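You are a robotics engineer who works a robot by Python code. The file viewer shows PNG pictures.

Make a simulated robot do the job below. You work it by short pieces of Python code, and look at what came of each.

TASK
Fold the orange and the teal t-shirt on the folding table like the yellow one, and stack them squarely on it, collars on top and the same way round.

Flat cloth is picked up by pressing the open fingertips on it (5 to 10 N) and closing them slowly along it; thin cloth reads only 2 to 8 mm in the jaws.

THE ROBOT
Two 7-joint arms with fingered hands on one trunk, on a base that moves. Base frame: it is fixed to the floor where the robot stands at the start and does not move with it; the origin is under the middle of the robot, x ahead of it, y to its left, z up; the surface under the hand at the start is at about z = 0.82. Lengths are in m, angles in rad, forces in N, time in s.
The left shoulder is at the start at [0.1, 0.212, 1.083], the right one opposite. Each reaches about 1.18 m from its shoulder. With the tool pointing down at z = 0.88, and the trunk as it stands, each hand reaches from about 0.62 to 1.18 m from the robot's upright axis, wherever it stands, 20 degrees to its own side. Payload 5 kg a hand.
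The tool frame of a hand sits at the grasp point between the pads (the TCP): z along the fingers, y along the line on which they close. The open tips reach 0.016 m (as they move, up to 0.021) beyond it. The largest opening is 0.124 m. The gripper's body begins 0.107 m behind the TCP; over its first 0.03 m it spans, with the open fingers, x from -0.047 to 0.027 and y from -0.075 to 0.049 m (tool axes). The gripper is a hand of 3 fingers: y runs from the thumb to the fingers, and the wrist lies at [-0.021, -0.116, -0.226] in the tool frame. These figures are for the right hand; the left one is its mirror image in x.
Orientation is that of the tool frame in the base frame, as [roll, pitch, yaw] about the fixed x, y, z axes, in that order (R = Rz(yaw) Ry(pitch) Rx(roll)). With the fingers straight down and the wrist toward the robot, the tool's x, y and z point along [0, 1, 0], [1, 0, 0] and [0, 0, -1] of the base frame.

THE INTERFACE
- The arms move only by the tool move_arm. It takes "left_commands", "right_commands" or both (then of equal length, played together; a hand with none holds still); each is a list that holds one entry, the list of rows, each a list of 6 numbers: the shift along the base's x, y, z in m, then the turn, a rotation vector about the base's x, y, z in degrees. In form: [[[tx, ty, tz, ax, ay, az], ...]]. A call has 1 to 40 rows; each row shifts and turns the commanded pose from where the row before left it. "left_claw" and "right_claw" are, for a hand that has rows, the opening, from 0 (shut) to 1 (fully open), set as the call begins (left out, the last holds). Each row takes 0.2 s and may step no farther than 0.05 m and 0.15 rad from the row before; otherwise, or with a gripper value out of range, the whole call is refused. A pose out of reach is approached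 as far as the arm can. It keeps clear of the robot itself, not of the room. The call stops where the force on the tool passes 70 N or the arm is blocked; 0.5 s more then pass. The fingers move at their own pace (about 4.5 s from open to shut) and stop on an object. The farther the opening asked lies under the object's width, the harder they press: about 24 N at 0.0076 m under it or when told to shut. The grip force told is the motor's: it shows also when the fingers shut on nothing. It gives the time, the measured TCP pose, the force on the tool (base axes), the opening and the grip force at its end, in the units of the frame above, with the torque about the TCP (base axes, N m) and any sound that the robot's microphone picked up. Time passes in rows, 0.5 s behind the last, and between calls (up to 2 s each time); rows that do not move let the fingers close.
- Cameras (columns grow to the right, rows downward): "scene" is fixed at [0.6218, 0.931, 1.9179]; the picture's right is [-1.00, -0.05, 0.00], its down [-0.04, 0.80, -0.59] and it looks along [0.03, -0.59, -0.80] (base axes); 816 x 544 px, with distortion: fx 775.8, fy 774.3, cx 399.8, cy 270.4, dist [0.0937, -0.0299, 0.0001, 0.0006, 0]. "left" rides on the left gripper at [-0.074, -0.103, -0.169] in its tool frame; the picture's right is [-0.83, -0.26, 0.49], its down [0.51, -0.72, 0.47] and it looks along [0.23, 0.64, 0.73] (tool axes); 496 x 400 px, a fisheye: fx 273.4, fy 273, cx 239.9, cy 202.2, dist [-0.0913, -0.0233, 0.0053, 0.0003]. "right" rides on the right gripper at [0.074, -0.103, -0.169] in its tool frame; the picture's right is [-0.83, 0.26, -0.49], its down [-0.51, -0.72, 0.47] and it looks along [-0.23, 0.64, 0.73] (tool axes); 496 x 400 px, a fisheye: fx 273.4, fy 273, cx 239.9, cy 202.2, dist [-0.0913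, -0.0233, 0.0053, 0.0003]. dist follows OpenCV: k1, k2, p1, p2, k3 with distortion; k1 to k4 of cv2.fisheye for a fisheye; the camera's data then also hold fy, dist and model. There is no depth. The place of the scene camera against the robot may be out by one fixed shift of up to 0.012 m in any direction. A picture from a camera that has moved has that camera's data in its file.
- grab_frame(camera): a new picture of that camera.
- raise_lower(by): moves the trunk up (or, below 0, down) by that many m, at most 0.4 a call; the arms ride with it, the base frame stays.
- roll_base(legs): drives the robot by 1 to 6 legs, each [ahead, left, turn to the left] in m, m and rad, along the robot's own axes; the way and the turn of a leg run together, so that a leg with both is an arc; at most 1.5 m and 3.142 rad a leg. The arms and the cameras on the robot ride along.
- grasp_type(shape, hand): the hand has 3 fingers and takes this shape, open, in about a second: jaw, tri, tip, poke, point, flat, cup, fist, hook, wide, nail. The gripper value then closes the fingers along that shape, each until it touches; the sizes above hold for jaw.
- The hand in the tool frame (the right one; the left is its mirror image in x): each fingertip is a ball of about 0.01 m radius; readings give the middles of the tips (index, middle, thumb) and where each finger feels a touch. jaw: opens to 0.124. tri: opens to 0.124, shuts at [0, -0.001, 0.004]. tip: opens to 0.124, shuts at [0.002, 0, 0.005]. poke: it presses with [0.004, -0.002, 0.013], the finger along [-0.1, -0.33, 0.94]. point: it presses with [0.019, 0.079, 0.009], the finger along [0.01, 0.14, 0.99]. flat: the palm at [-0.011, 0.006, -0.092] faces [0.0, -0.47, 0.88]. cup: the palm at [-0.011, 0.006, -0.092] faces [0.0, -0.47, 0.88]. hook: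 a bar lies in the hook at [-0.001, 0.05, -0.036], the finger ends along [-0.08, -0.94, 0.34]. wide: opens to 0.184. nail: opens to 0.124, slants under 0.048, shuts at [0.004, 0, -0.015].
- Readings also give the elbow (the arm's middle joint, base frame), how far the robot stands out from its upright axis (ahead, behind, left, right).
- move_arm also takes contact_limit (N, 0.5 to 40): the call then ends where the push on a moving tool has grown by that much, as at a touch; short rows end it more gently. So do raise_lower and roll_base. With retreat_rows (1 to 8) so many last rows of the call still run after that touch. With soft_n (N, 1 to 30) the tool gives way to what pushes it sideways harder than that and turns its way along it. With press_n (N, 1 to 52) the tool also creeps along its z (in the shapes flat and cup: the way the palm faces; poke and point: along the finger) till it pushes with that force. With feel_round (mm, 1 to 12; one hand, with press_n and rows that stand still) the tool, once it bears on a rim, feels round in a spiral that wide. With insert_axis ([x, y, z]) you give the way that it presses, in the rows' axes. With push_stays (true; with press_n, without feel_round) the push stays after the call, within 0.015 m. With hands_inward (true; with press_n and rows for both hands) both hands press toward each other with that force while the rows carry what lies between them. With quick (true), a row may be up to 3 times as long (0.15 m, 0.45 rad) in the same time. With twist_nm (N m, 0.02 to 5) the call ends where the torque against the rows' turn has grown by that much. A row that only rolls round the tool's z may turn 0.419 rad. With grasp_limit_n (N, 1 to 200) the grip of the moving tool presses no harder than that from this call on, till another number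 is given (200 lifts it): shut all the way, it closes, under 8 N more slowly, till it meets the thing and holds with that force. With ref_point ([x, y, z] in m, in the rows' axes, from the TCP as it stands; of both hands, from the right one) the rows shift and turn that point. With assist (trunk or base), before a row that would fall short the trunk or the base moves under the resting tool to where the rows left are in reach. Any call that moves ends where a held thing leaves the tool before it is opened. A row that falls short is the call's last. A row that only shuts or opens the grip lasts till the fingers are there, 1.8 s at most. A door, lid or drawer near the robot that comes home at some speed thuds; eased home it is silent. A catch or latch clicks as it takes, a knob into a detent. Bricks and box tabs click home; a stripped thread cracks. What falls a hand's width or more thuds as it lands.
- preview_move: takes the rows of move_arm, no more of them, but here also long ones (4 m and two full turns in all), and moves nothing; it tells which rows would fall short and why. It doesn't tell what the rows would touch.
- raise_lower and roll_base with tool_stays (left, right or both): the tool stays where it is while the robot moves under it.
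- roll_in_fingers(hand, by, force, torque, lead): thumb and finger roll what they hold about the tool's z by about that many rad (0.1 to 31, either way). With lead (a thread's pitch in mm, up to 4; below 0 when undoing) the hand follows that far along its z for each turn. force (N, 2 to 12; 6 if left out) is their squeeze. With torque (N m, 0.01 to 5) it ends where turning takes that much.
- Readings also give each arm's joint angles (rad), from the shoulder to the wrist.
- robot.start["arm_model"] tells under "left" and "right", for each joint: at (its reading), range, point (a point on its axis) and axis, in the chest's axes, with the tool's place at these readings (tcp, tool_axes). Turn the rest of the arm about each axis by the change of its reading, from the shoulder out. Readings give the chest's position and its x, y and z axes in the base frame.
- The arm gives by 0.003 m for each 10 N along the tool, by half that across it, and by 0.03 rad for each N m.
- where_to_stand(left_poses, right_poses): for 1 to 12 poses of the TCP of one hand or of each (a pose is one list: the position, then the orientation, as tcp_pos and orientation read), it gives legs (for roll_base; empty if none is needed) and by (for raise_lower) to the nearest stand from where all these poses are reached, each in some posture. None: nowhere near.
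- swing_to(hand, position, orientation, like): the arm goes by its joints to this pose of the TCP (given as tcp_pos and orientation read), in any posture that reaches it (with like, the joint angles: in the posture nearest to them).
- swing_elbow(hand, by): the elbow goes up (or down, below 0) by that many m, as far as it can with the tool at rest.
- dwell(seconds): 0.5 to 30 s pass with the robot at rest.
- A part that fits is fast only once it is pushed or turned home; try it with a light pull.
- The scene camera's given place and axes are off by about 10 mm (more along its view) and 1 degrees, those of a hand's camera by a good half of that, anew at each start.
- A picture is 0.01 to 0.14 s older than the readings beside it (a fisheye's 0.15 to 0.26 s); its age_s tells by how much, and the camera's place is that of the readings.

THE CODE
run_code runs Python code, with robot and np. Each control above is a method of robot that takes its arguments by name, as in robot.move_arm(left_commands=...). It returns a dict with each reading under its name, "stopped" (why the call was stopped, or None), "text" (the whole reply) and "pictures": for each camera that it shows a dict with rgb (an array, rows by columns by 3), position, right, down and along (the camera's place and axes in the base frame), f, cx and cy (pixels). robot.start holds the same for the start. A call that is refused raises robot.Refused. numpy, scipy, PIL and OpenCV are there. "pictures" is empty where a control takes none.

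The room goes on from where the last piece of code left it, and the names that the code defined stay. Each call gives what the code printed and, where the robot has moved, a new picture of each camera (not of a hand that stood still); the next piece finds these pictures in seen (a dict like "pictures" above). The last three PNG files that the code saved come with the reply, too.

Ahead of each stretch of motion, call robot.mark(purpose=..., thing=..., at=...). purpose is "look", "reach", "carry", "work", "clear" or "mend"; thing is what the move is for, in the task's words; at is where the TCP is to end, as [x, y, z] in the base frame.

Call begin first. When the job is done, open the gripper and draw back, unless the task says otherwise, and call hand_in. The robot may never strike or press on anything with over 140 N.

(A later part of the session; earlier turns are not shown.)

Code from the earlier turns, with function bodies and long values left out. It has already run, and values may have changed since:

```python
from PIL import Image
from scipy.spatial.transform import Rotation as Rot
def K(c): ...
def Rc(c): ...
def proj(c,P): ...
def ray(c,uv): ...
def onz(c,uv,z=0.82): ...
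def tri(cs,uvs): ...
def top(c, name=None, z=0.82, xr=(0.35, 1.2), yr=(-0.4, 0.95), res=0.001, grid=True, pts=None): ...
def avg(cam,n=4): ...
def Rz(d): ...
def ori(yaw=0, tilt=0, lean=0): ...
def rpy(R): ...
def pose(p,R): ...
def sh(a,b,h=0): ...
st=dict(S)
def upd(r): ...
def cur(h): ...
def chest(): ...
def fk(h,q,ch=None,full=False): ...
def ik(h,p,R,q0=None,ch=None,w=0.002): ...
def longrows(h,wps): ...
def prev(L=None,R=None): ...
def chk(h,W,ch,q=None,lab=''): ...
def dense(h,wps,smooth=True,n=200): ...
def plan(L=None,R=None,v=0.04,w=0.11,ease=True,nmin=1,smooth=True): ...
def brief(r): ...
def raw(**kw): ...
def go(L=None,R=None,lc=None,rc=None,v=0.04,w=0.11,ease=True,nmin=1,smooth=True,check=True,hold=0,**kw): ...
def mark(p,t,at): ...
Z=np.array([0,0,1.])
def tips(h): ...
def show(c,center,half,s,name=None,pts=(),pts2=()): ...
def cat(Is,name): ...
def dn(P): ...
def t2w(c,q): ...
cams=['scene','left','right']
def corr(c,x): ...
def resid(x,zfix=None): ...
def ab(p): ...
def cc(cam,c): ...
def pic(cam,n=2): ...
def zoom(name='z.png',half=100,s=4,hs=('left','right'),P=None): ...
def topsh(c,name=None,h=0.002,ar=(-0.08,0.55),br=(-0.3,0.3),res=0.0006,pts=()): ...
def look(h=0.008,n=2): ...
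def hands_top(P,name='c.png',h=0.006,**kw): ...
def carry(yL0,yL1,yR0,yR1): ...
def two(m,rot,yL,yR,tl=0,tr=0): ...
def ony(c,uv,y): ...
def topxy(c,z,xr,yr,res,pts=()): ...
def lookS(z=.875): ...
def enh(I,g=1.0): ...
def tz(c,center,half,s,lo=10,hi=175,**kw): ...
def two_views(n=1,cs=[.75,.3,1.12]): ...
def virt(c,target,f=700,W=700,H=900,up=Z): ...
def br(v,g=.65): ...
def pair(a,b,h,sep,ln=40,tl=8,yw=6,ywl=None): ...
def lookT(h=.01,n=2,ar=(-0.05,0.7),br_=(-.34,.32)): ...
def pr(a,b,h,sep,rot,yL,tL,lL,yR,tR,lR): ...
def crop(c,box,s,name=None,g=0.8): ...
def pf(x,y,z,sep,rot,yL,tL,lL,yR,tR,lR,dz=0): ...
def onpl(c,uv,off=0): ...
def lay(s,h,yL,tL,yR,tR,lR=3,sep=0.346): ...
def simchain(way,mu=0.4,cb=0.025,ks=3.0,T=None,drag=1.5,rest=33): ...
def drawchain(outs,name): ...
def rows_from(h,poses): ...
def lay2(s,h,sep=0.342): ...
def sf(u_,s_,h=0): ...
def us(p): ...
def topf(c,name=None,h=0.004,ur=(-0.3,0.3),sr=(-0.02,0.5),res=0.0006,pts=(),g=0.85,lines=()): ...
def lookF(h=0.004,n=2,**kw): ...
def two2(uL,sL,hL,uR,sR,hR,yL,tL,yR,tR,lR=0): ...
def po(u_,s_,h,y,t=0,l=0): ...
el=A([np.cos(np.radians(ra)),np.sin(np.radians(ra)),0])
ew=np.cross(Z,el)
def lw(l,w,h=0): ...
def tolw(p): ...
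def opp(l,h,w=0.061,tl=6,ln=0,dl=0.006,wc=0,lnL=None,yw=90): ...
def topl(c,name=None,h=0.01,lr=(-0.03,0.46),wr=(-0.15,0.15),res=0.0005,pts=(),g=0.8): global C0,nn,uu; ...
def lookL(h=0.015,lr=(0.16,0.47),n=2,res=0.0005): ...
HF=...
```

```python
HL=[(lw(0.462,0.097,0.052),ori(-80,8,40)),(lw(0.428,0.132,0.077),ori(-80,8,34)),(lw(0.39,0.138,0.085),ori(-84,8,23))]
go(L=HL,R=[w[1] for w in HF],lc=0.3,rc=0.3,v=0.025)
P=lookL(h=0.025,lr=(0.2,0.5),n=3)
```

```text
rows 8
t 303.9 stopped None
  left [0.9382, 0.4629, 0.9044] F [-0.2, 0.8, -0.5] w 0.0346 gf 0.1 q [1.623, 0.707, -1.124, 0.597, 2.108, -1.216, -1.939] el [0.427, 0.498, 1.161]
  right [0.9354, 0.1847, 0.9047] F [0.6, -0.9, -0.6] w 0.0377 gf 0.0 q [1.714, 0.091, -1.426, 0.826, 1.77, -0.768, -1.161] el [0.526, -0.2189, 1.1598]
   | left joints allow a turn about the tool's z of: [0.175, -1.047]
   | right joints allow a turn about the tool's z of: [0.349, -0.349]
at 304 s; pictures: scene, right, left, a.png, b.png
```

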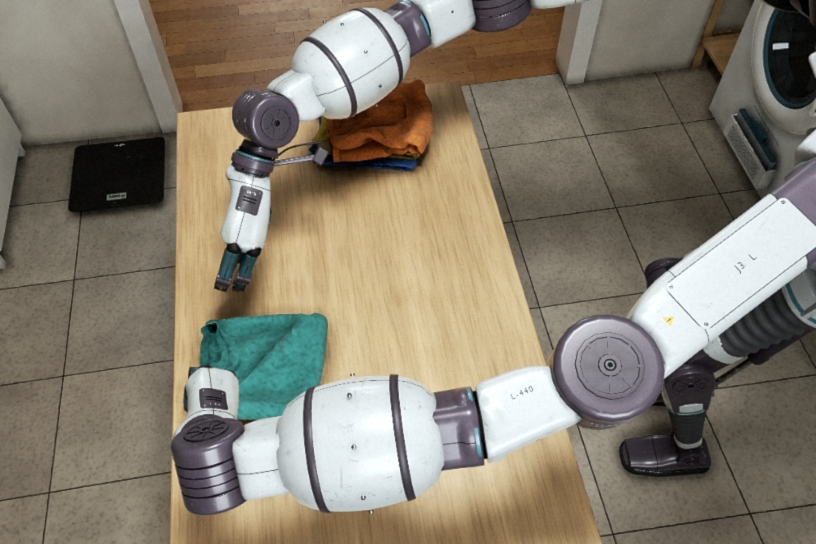

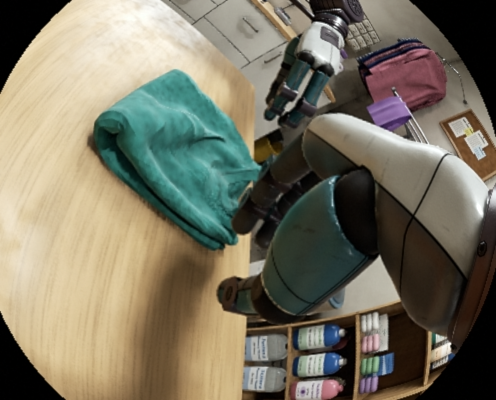

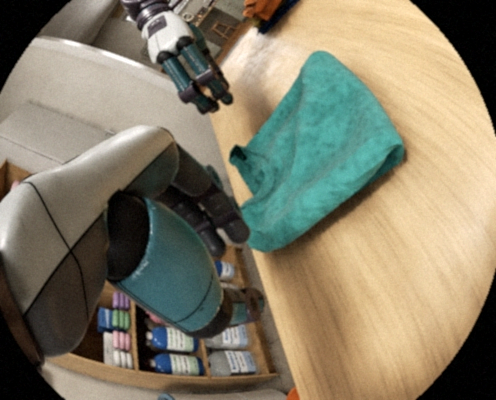

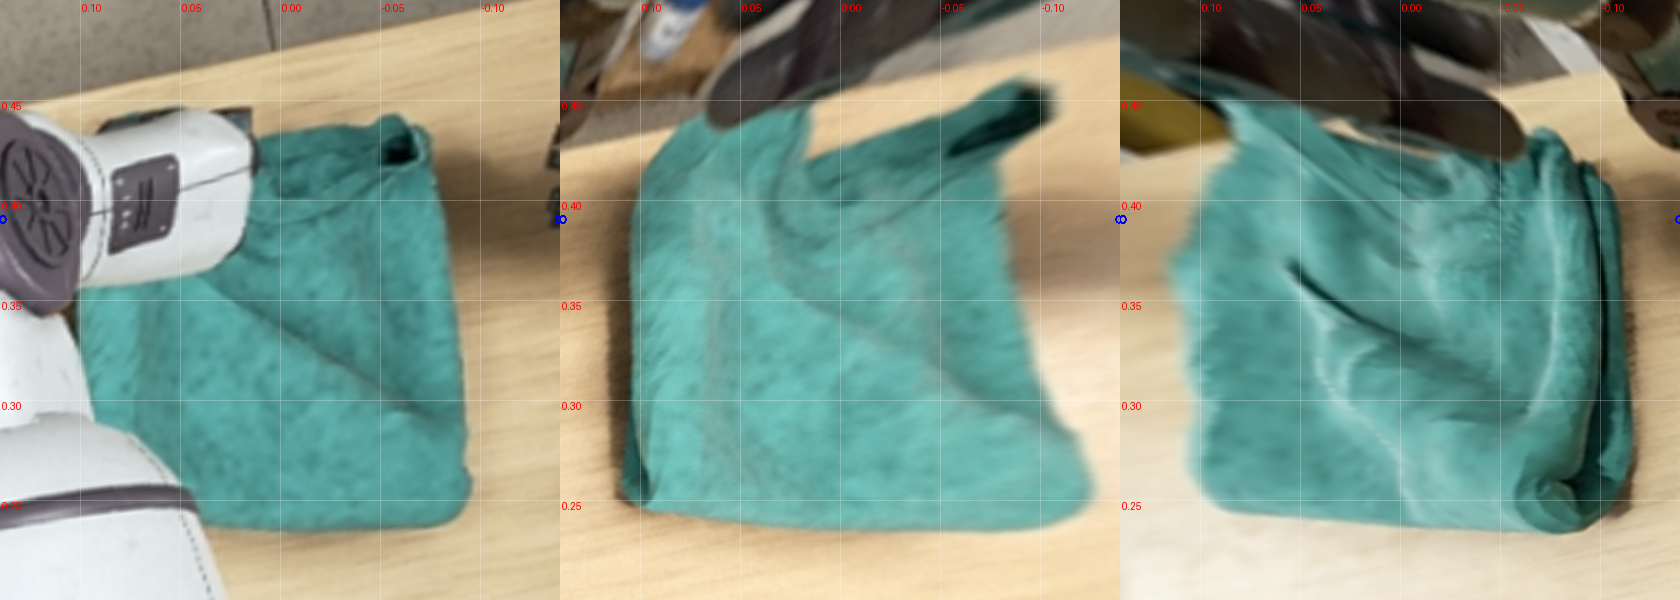

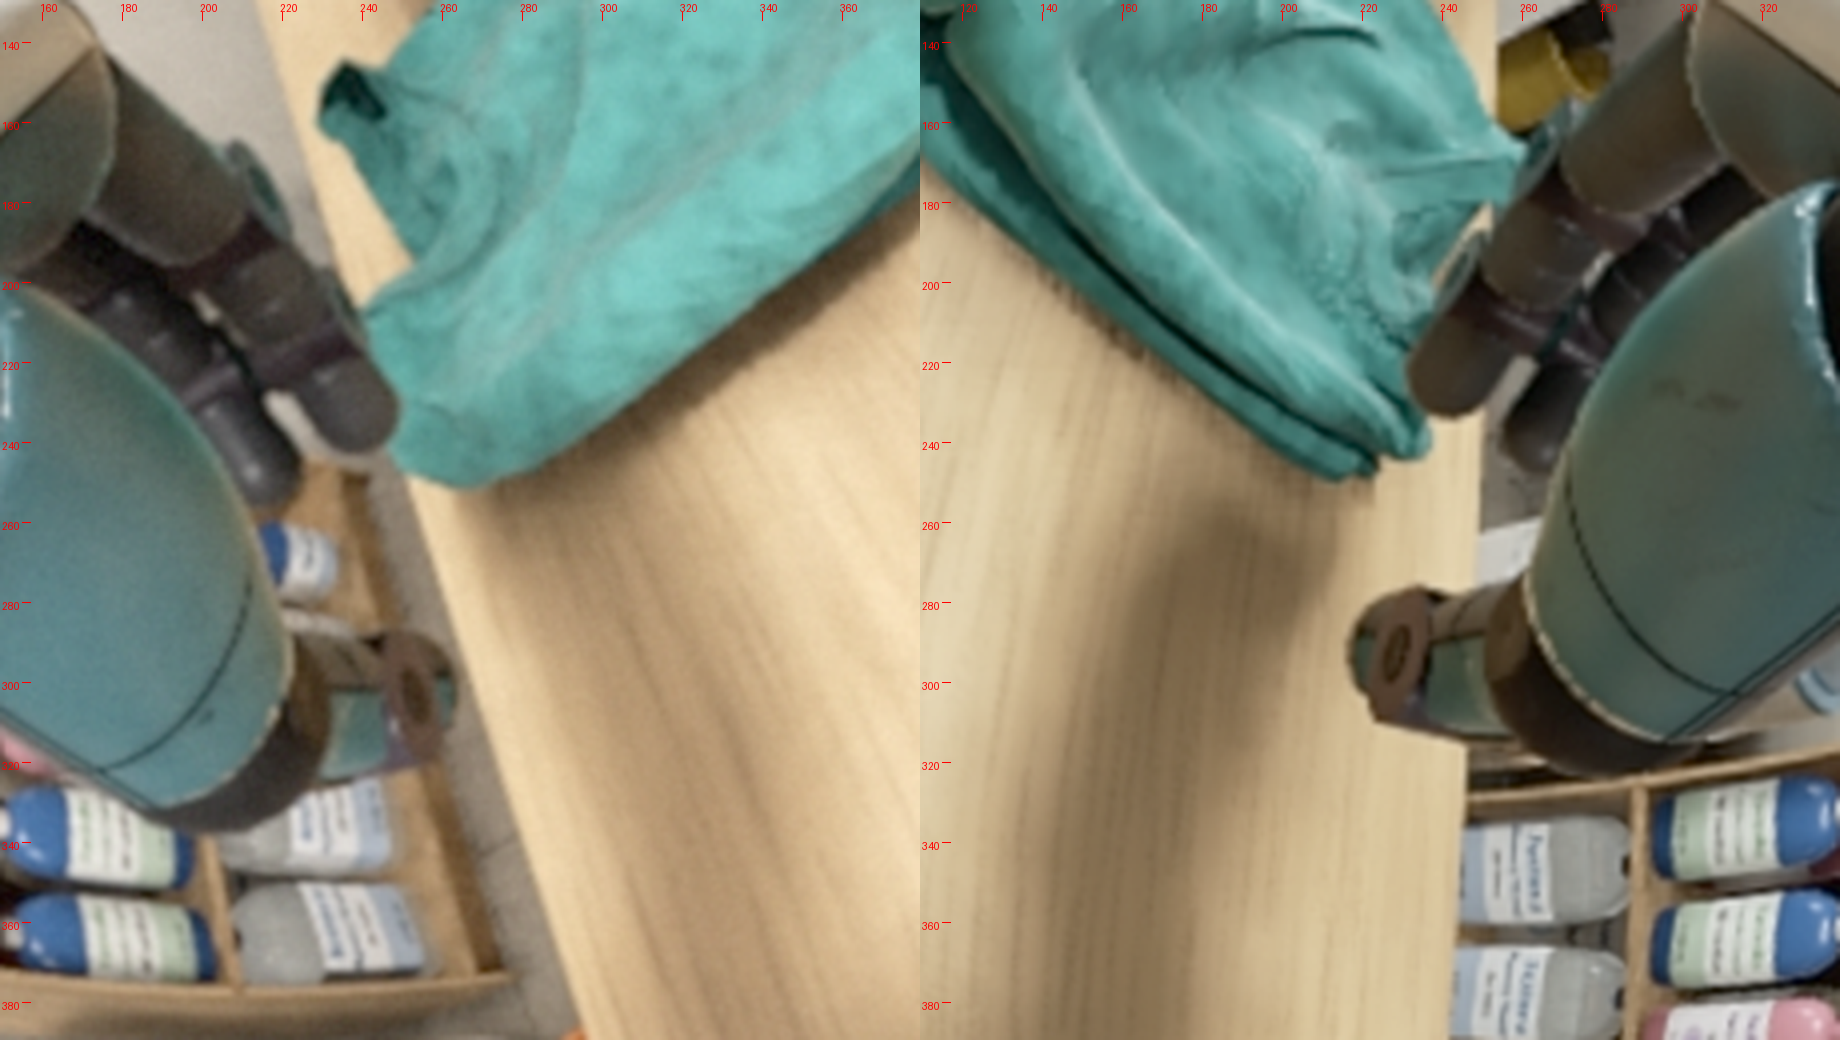

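```python
gL=(lw(0.386,0.076,0.034),ori(-87,10,21));gR=(lw(0.388,-0.069,0.034),ori(89,10,-18))
for h,g in (('left',gL),('right',gR)):
    q,e=ik(h,g[0]-0.02*Z+0.007*el,g[1]);print(np.round(q,2),e)
go(L=[(lw(0.384,0.09,0.068),ori(-86,10,21)),gL],R=[(lw(0.385,-0.085,0.07),ori(89,9,-18)),gR],lc=0.35,rc=0.33,v=0.022)
print([tolw(p) for h in('left','right') for p in tips(h)])
P={k:pic(k,2) for k in ('left','right')}
tp=[np.r_[p[:2],0.828] for h in('left','right') for p in tips(h)]
cat([topl(P[k],h=0.008,lr=(0.3,0.47),wr=(-0.14,0.14),res=0.0003,pts=tp) for k in ('left','right')],'a.png')
cat([crop(P['left'],(150,130,380,390),4,g=0.7),crop(P['right'],(110,130,340,390),4,g=0.7)],'b.png')
```

```text
[ 1.58  0.57 -1.11  0.45  2.13 -1.24 -2.04] 1.984030661711242e-05
[ 1.64 -0.21 -1.28  0.31  1.9  -0.79 -1.51] 0.00012894960589638737
rows 7
t 305.7 stopped None
  left [0.9336, 0.3996, 0.8546] F [0.0, -0.4, -0.1] w 0.0424 gf 0.1 q [1.571, 0.642, -1.127, 0.593, 2.133, -1.206, -1.958] el [0.437, 0.473, 1.1339]
  right [0.9345, 0.2555, 0.8546] F [0.6, -0.9, -0.7] w 0.0419 gf 0.0 q [1.66, -0.119, -1.381, 0.503, 1.909, -0.754, -1.368] el [0.5109, -0.1199, 1.1391]
   | left joints allow a turn about the tool's z of: [0.175, -1.047]
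   | right joints allow a turn about the tool's z of: [0.349, 0.0]
[array([0.3815, 0.0429, 0.0318]), array([0.404 , 0.0449, 0.041 ]), array([0.3853, 0.1058, 0.0251]), array([ 0.3819, -0.038 ,  0.0325]), array([ 0.4046, -0.0389,  0.0408]), array([ 0.3892, -0.0993,  0.0261])]
at 306 s; pictures: scene, right, left, a.png, b.png
```

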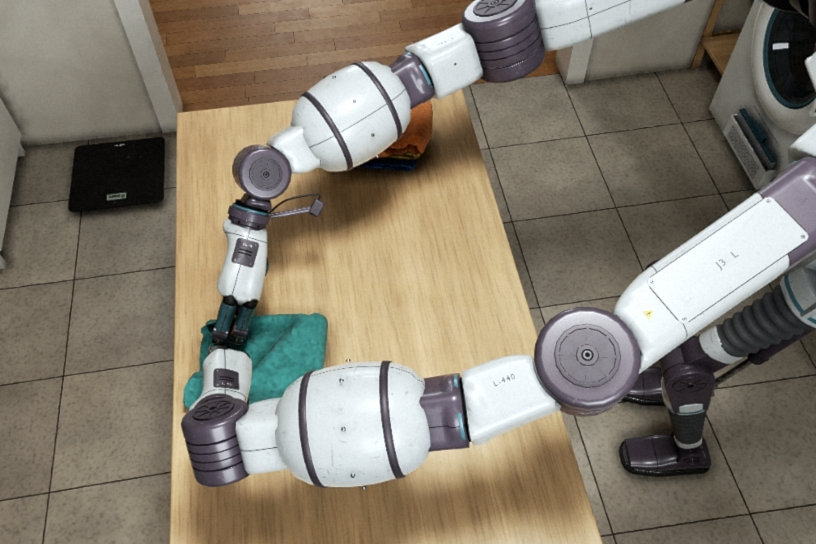

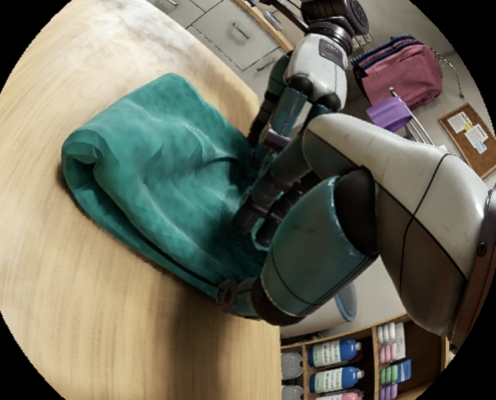

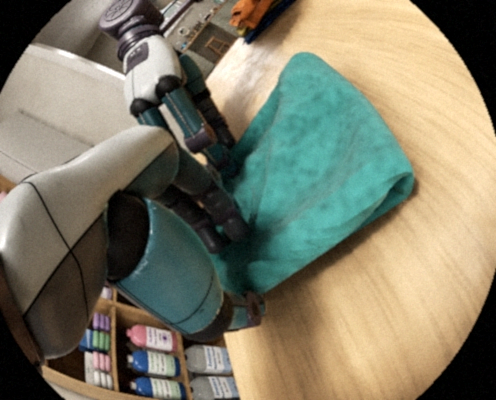

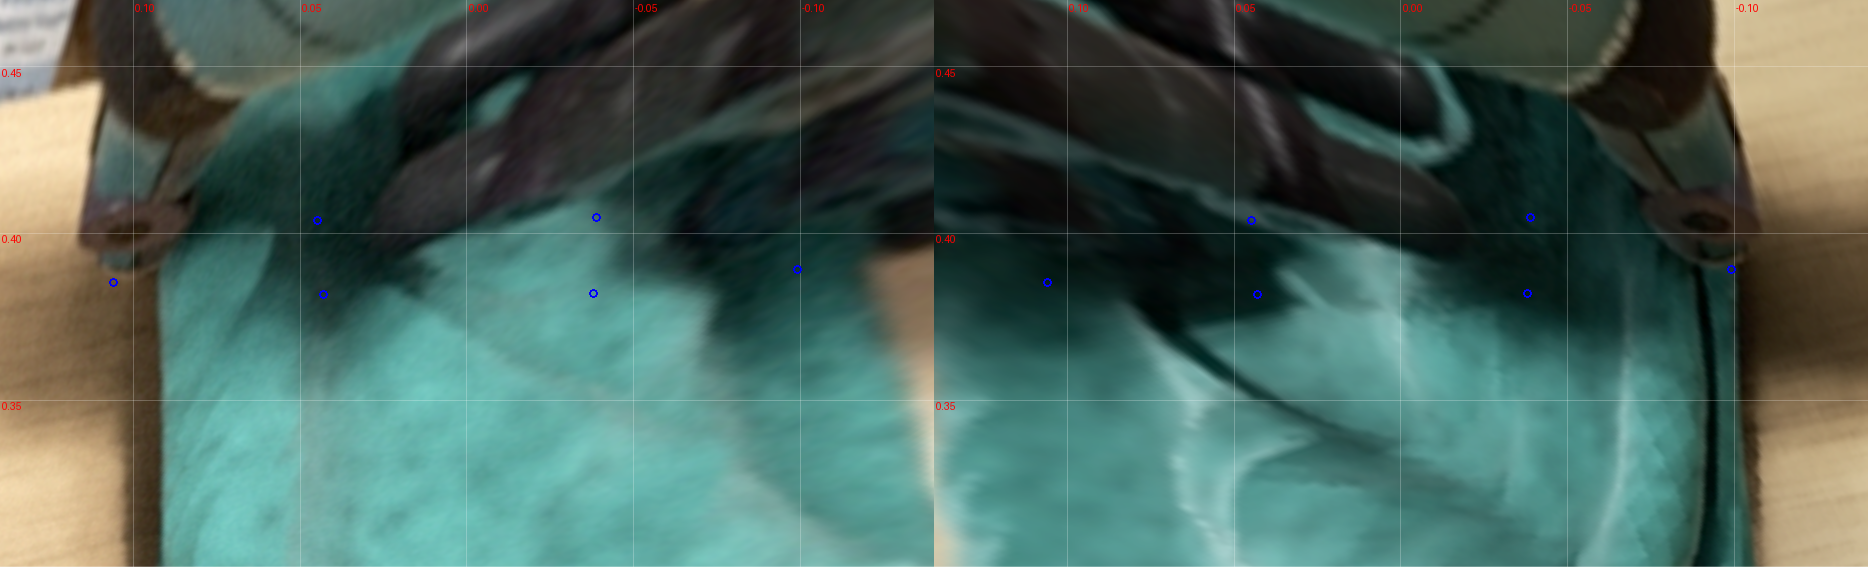

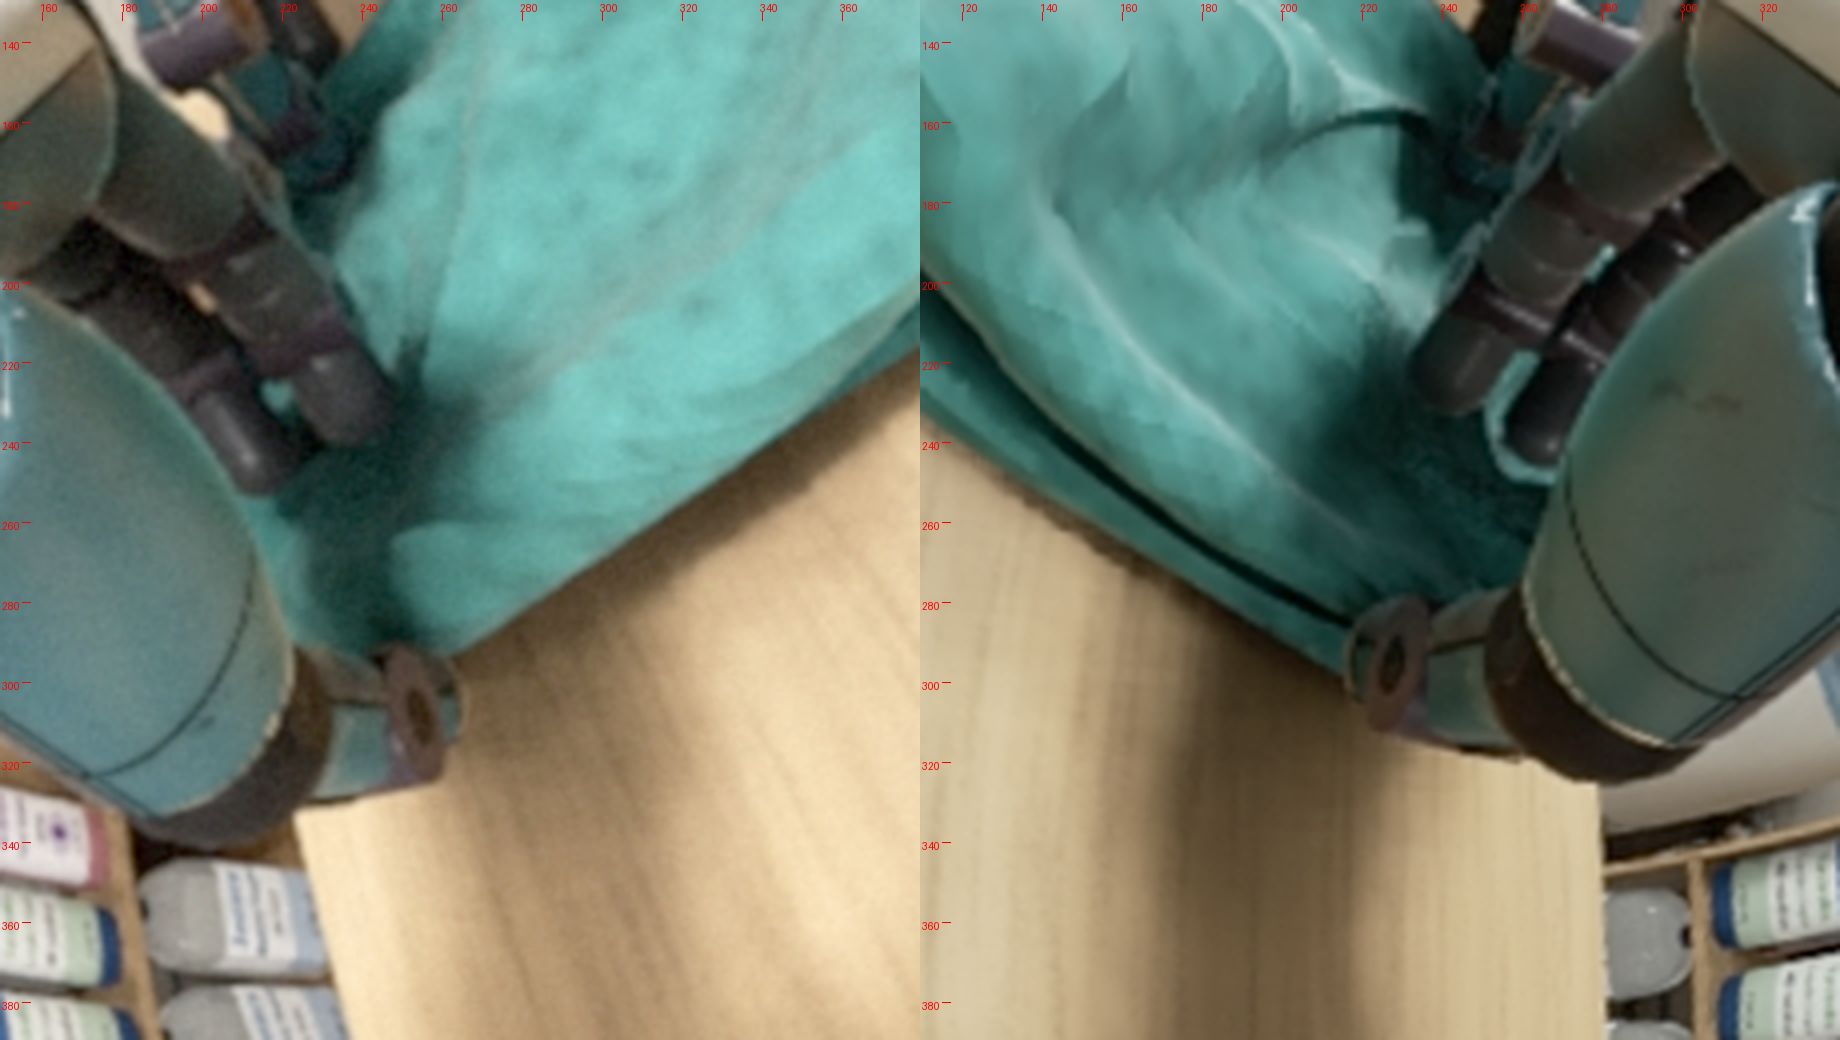

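```python
rR=[list((-0.009*ew-0.007*Z-0.003*el)/2)+[0,0,0]]*2+[[0.]*6]*5
rL=[list((0.002*ew-0.007*Z)/2)+[0,0,0]]*2+[[0.]*6]*5
raw(left_commands=[rL],right_commands=[rR],press_n=7)
print([tolw(p) for h in('left','right') for p in tips(h)])
P={k:pic(k,2) for k in ('left','right')}
cat([crop(P['left'],(150,130,380,390),4,g=0.6),crop(P['right'],(110,130,340,390),4,g=0.6)],'b.png')
```

```text
t 307.6 stopped None
  left [0.9362, 0.4005, 0.8413] F [-1.3, -0.1, 5.8] w 0.0434 gf 0.0 q [1.569, 0.604, -1.117, 0.513, 2.128, -1.22, -2.002] el [0.4462, 0.4569, 1.131]
  right [0.9334, 0.2487, 0.8382] F [-0.5, -1.7, 6.5] w 0.0398 gf 0.0 q [1.641, -0.131, -1.36, 0.461, 1.909, -0.759, -1.414] el [0.507, -0.115, 1.1311]
   | left_mean force: [-1.32, 0.32, 4.28]
   | left_touch: [-, -, [-0.0043, -0.0369, 0.0154]]
   | right_mean force: [-0.3, -1.66, 3.95]
   | right_touch: [-, -, [0.0042, -0.0363, 0.0158]]
   | left joints allow a turn about the tool's z of: [0.175, -1.047]
   | right joints allow a turn about the tool's z of: [0.349, 0.0]
[array([0.3845, 0.0433, 0.0188]), array([0.4066, 0.0458, 0.0276]), array([0.3887, 0.108 , 0.0134]), array([ 0.3812, -0.045 ,  0.015 ]), array([ 0.4036, -0.0457,  0.0243]), array([ 0.3897, -0.1054,  0.0095])]
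at 308 s; pictures: scene, right, left, b.png
```

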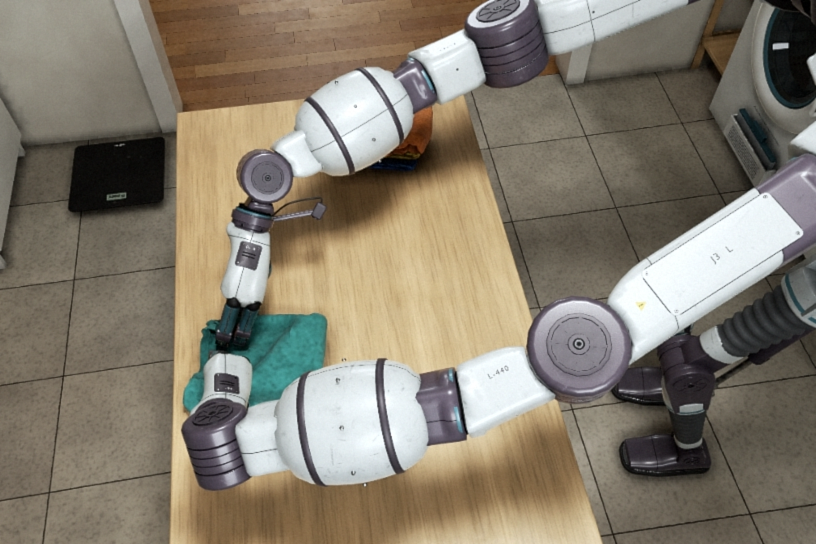

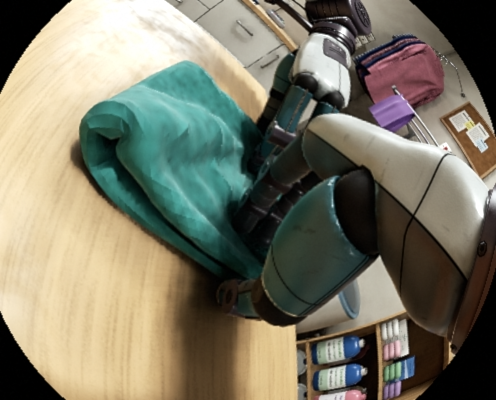

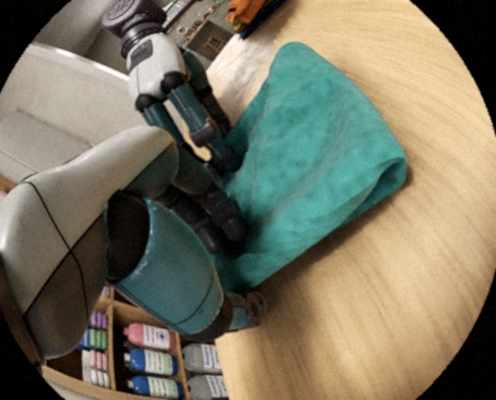

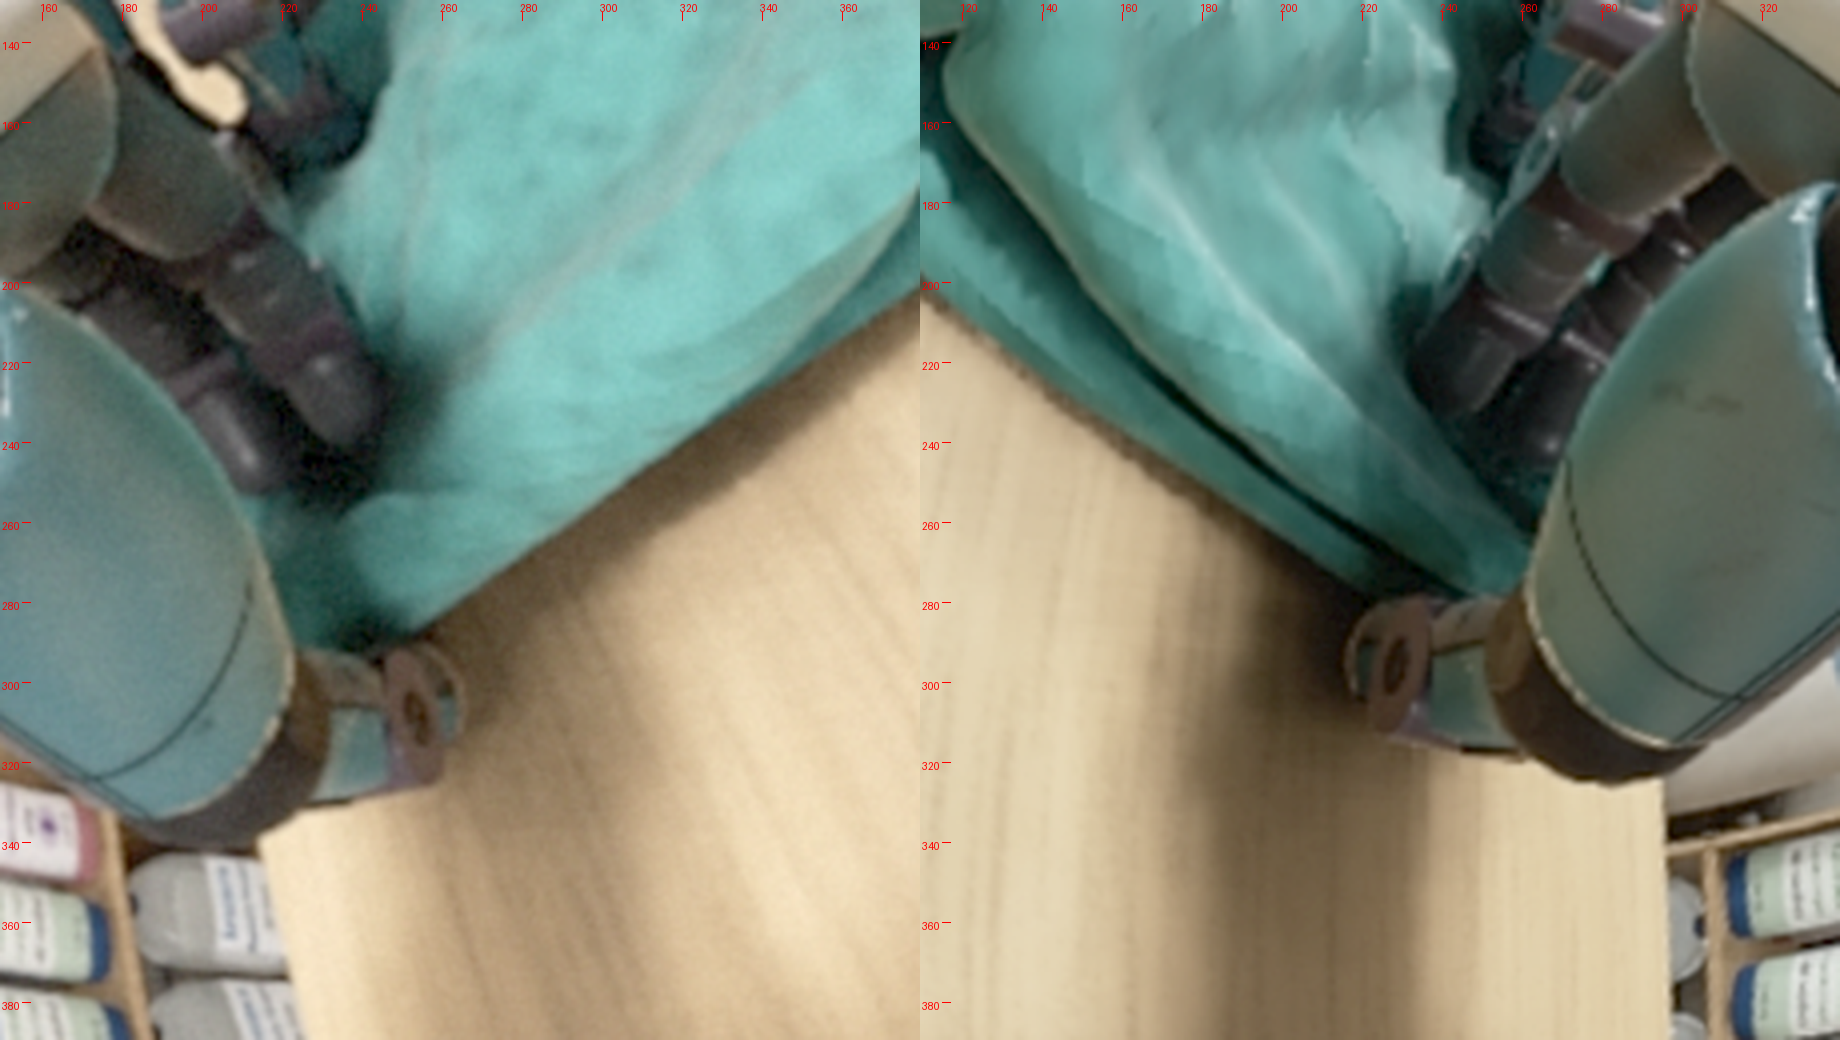

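```python
rvL=Rot.from_matrix(ori(-87,17,22)@ori(-87,10,21).T).as_rotvec(degrees=True);rvR=Rot.from_matrix(ori(89,17,-18)@ori(89,10,-18).T).as_rotvec(degrees=True)
n=7
rL=[list((-0.019*ew-0.002*Z)/n)+list(rvL/n)]*n+[[0.]*6]*2
rR=[list((0.013*ew-0.002*Z)/n)+list(rvR/n)]*n+[[0.]*6]*2
print(robot.preview_move(left_commands=[rL],right_commands=[rR])['text'][:200])
raw(left_commands=[rL],right_commands=[rR],left_claw=0,right_claw=0,press_n=7)
print(st['left_fingertips'],st['right_fingertips']);print(tolw(cur('left')[0]),tolw(cur('right')[0]))
P={k:pic(k,2) for k in ('left','right')}
cat([crop(P['left'],(150,130,380,390),4,g=0.6),crop(P['right'],(110,130,340,390),4,g=0.6)],'b.png')
```

```text
every row is in reach
left fingertips at the last pose, as now bent (base frame): [[0.933, 0.349, 0.837], [0.956, 0.352, 0.846], [0.938, 0.411, 0.824]]
right fingertips at the last pose, as now bent (
t 310.1 stopped None
  left [0.9374, 0.38, 0.8419] F [0.0, -1.1, 8.1] w 0.0 gf 24.1 q [1.536, 0.581, -1.038, 0.476, 2.201, -1.248, -2.051] el [0.4461, 0.4491, 1.118]
  right [0.9346, 0.2617, 0.8369] F [0.6, -0.7, 5.4] w 0.0 gf 24.0 q [1.597, -0.143, -1.243, 0.421, 1.984, -0.749, -1.553] el [0.5, -0.1099, 1.116]
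   | left_mean force: [0.54, -0.34, 7.65]
   | right_mean force: [1.0, -1.52, 6.63]
   | right_touch: [-, -, [0.0035, -0.0183, 0.0173]]
   | left joints allow a turn about the tool's z of: [0.0, -1.047]
   | right joints allow a turn about the tool's z of: [0.349, 0.0]
[[-0.0099, 0.007, 0.0058], [0.0151, 0.0064, 0.0063], [0.0007, -0.0133, 0.0044]] [[0.0085, 0.0096, 0.0054], [-0.0157, 0.0086, 0.004], [-0.001, -0.0139, 0.004]]
[0.3901 0.0556 0.0219] [ 0.3885 -0.0627  0.0169]
at 310 s; pictures: scene, right, left, b.png
```

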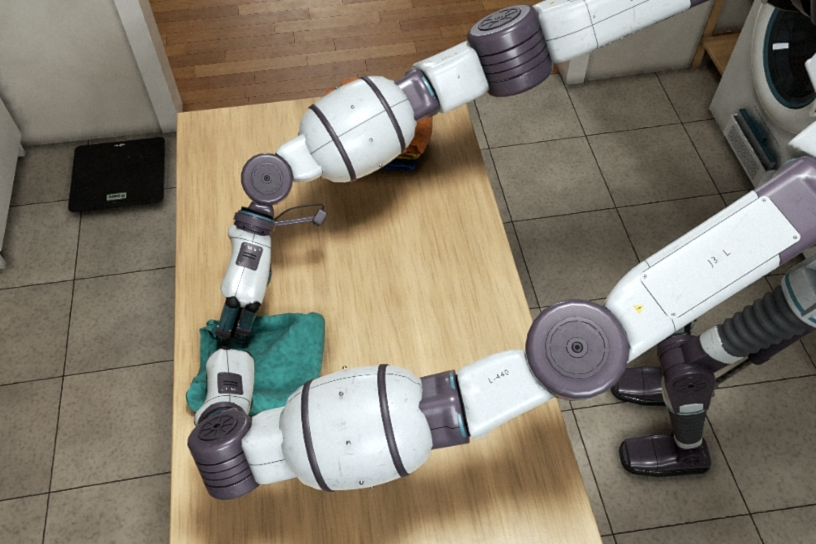

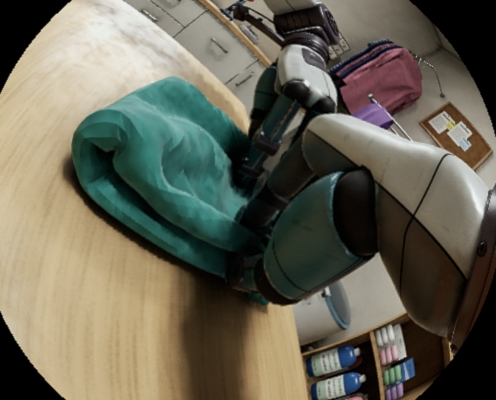

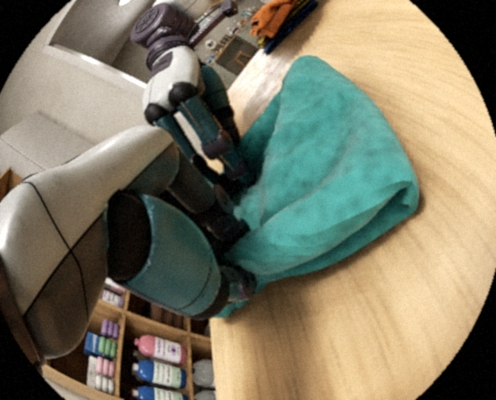

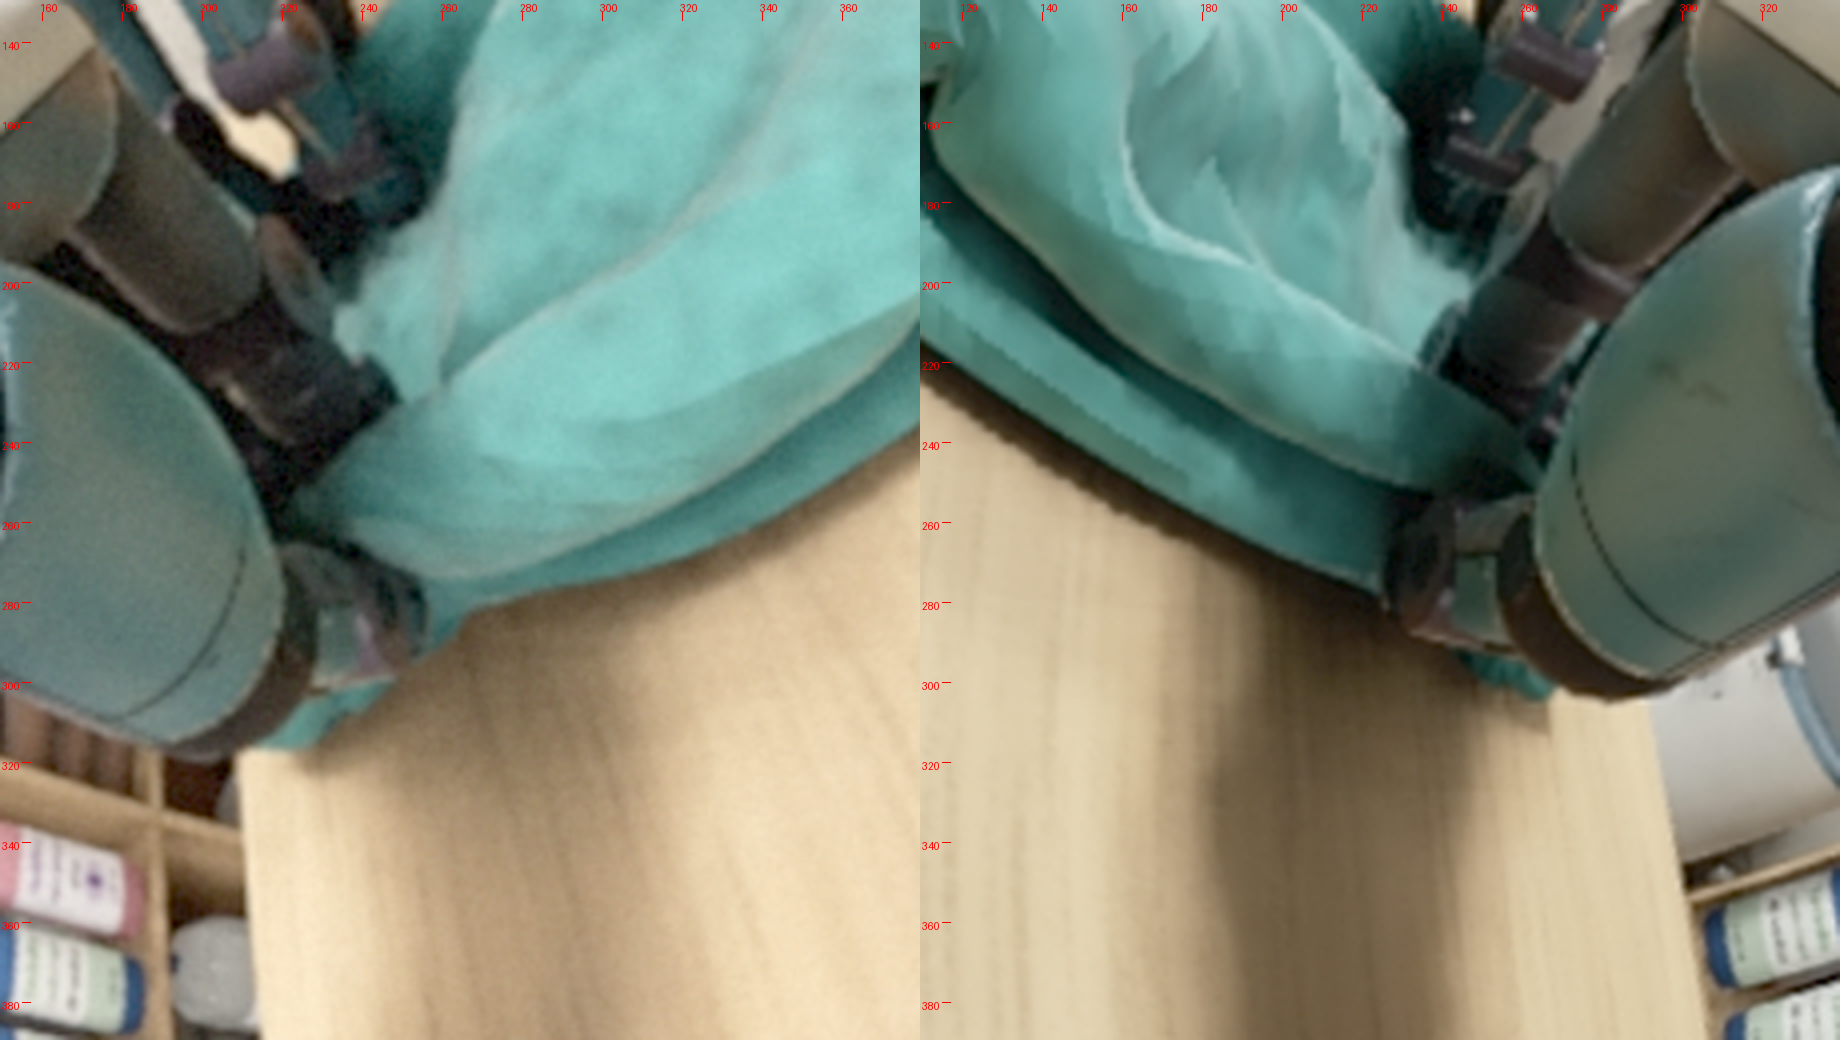

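```python
mark('carry','teal t-shirt (folded) onto the stack',[0.787,-0.157,0.92])
go(L=[(lw(0.386,0.056,0.045),ori(-87,16,23)),(lw(0.372,0.056,0.085),ori(-87,14,26))],R=[(lw(0.385,-0.063,0.041),ori(89,16,-20)),(lw(0.371,-0.063,0.081),ori(88,14,-24))],v=0.018)
P={k:pic(k,2) for k in cams}
cat([Image.fromarray(P[k]['rgb']).resize((992,800),Image.BICUBIC) for k in('left','right')],'b.png')
crop(P['scene'],(160,270,360,450),5,'a.png')
```

```text
rows 6
t 312.0 stopped None
  left [0.9191, 0.3815, 0.8992] F [-0.4, -0.5, -0.7] w 0.0 gf 24.0 q [1.499, 0.771, -1.049, 0.881, 2.154, -1.098, -1.871] el [0.393, 0.523, 1.1281]
  right [0.9172, 0.2618, 0.8966] F [0.8, -0.9, -0.6] w 0.0 gf 11.2 q [1.691, 0.051, -1.497, 0.878, 1.813, -0.536, -1.107] el [0.5219, -0.2, 1.1472]
   | left joints allow a turn about the tool's z of: [1.396, -0.873]
   | right joints allow a turn about the tool's z of: [0.175, -0.524]
at 313 s; pictures: scene, right, left, b.png, a.png
```

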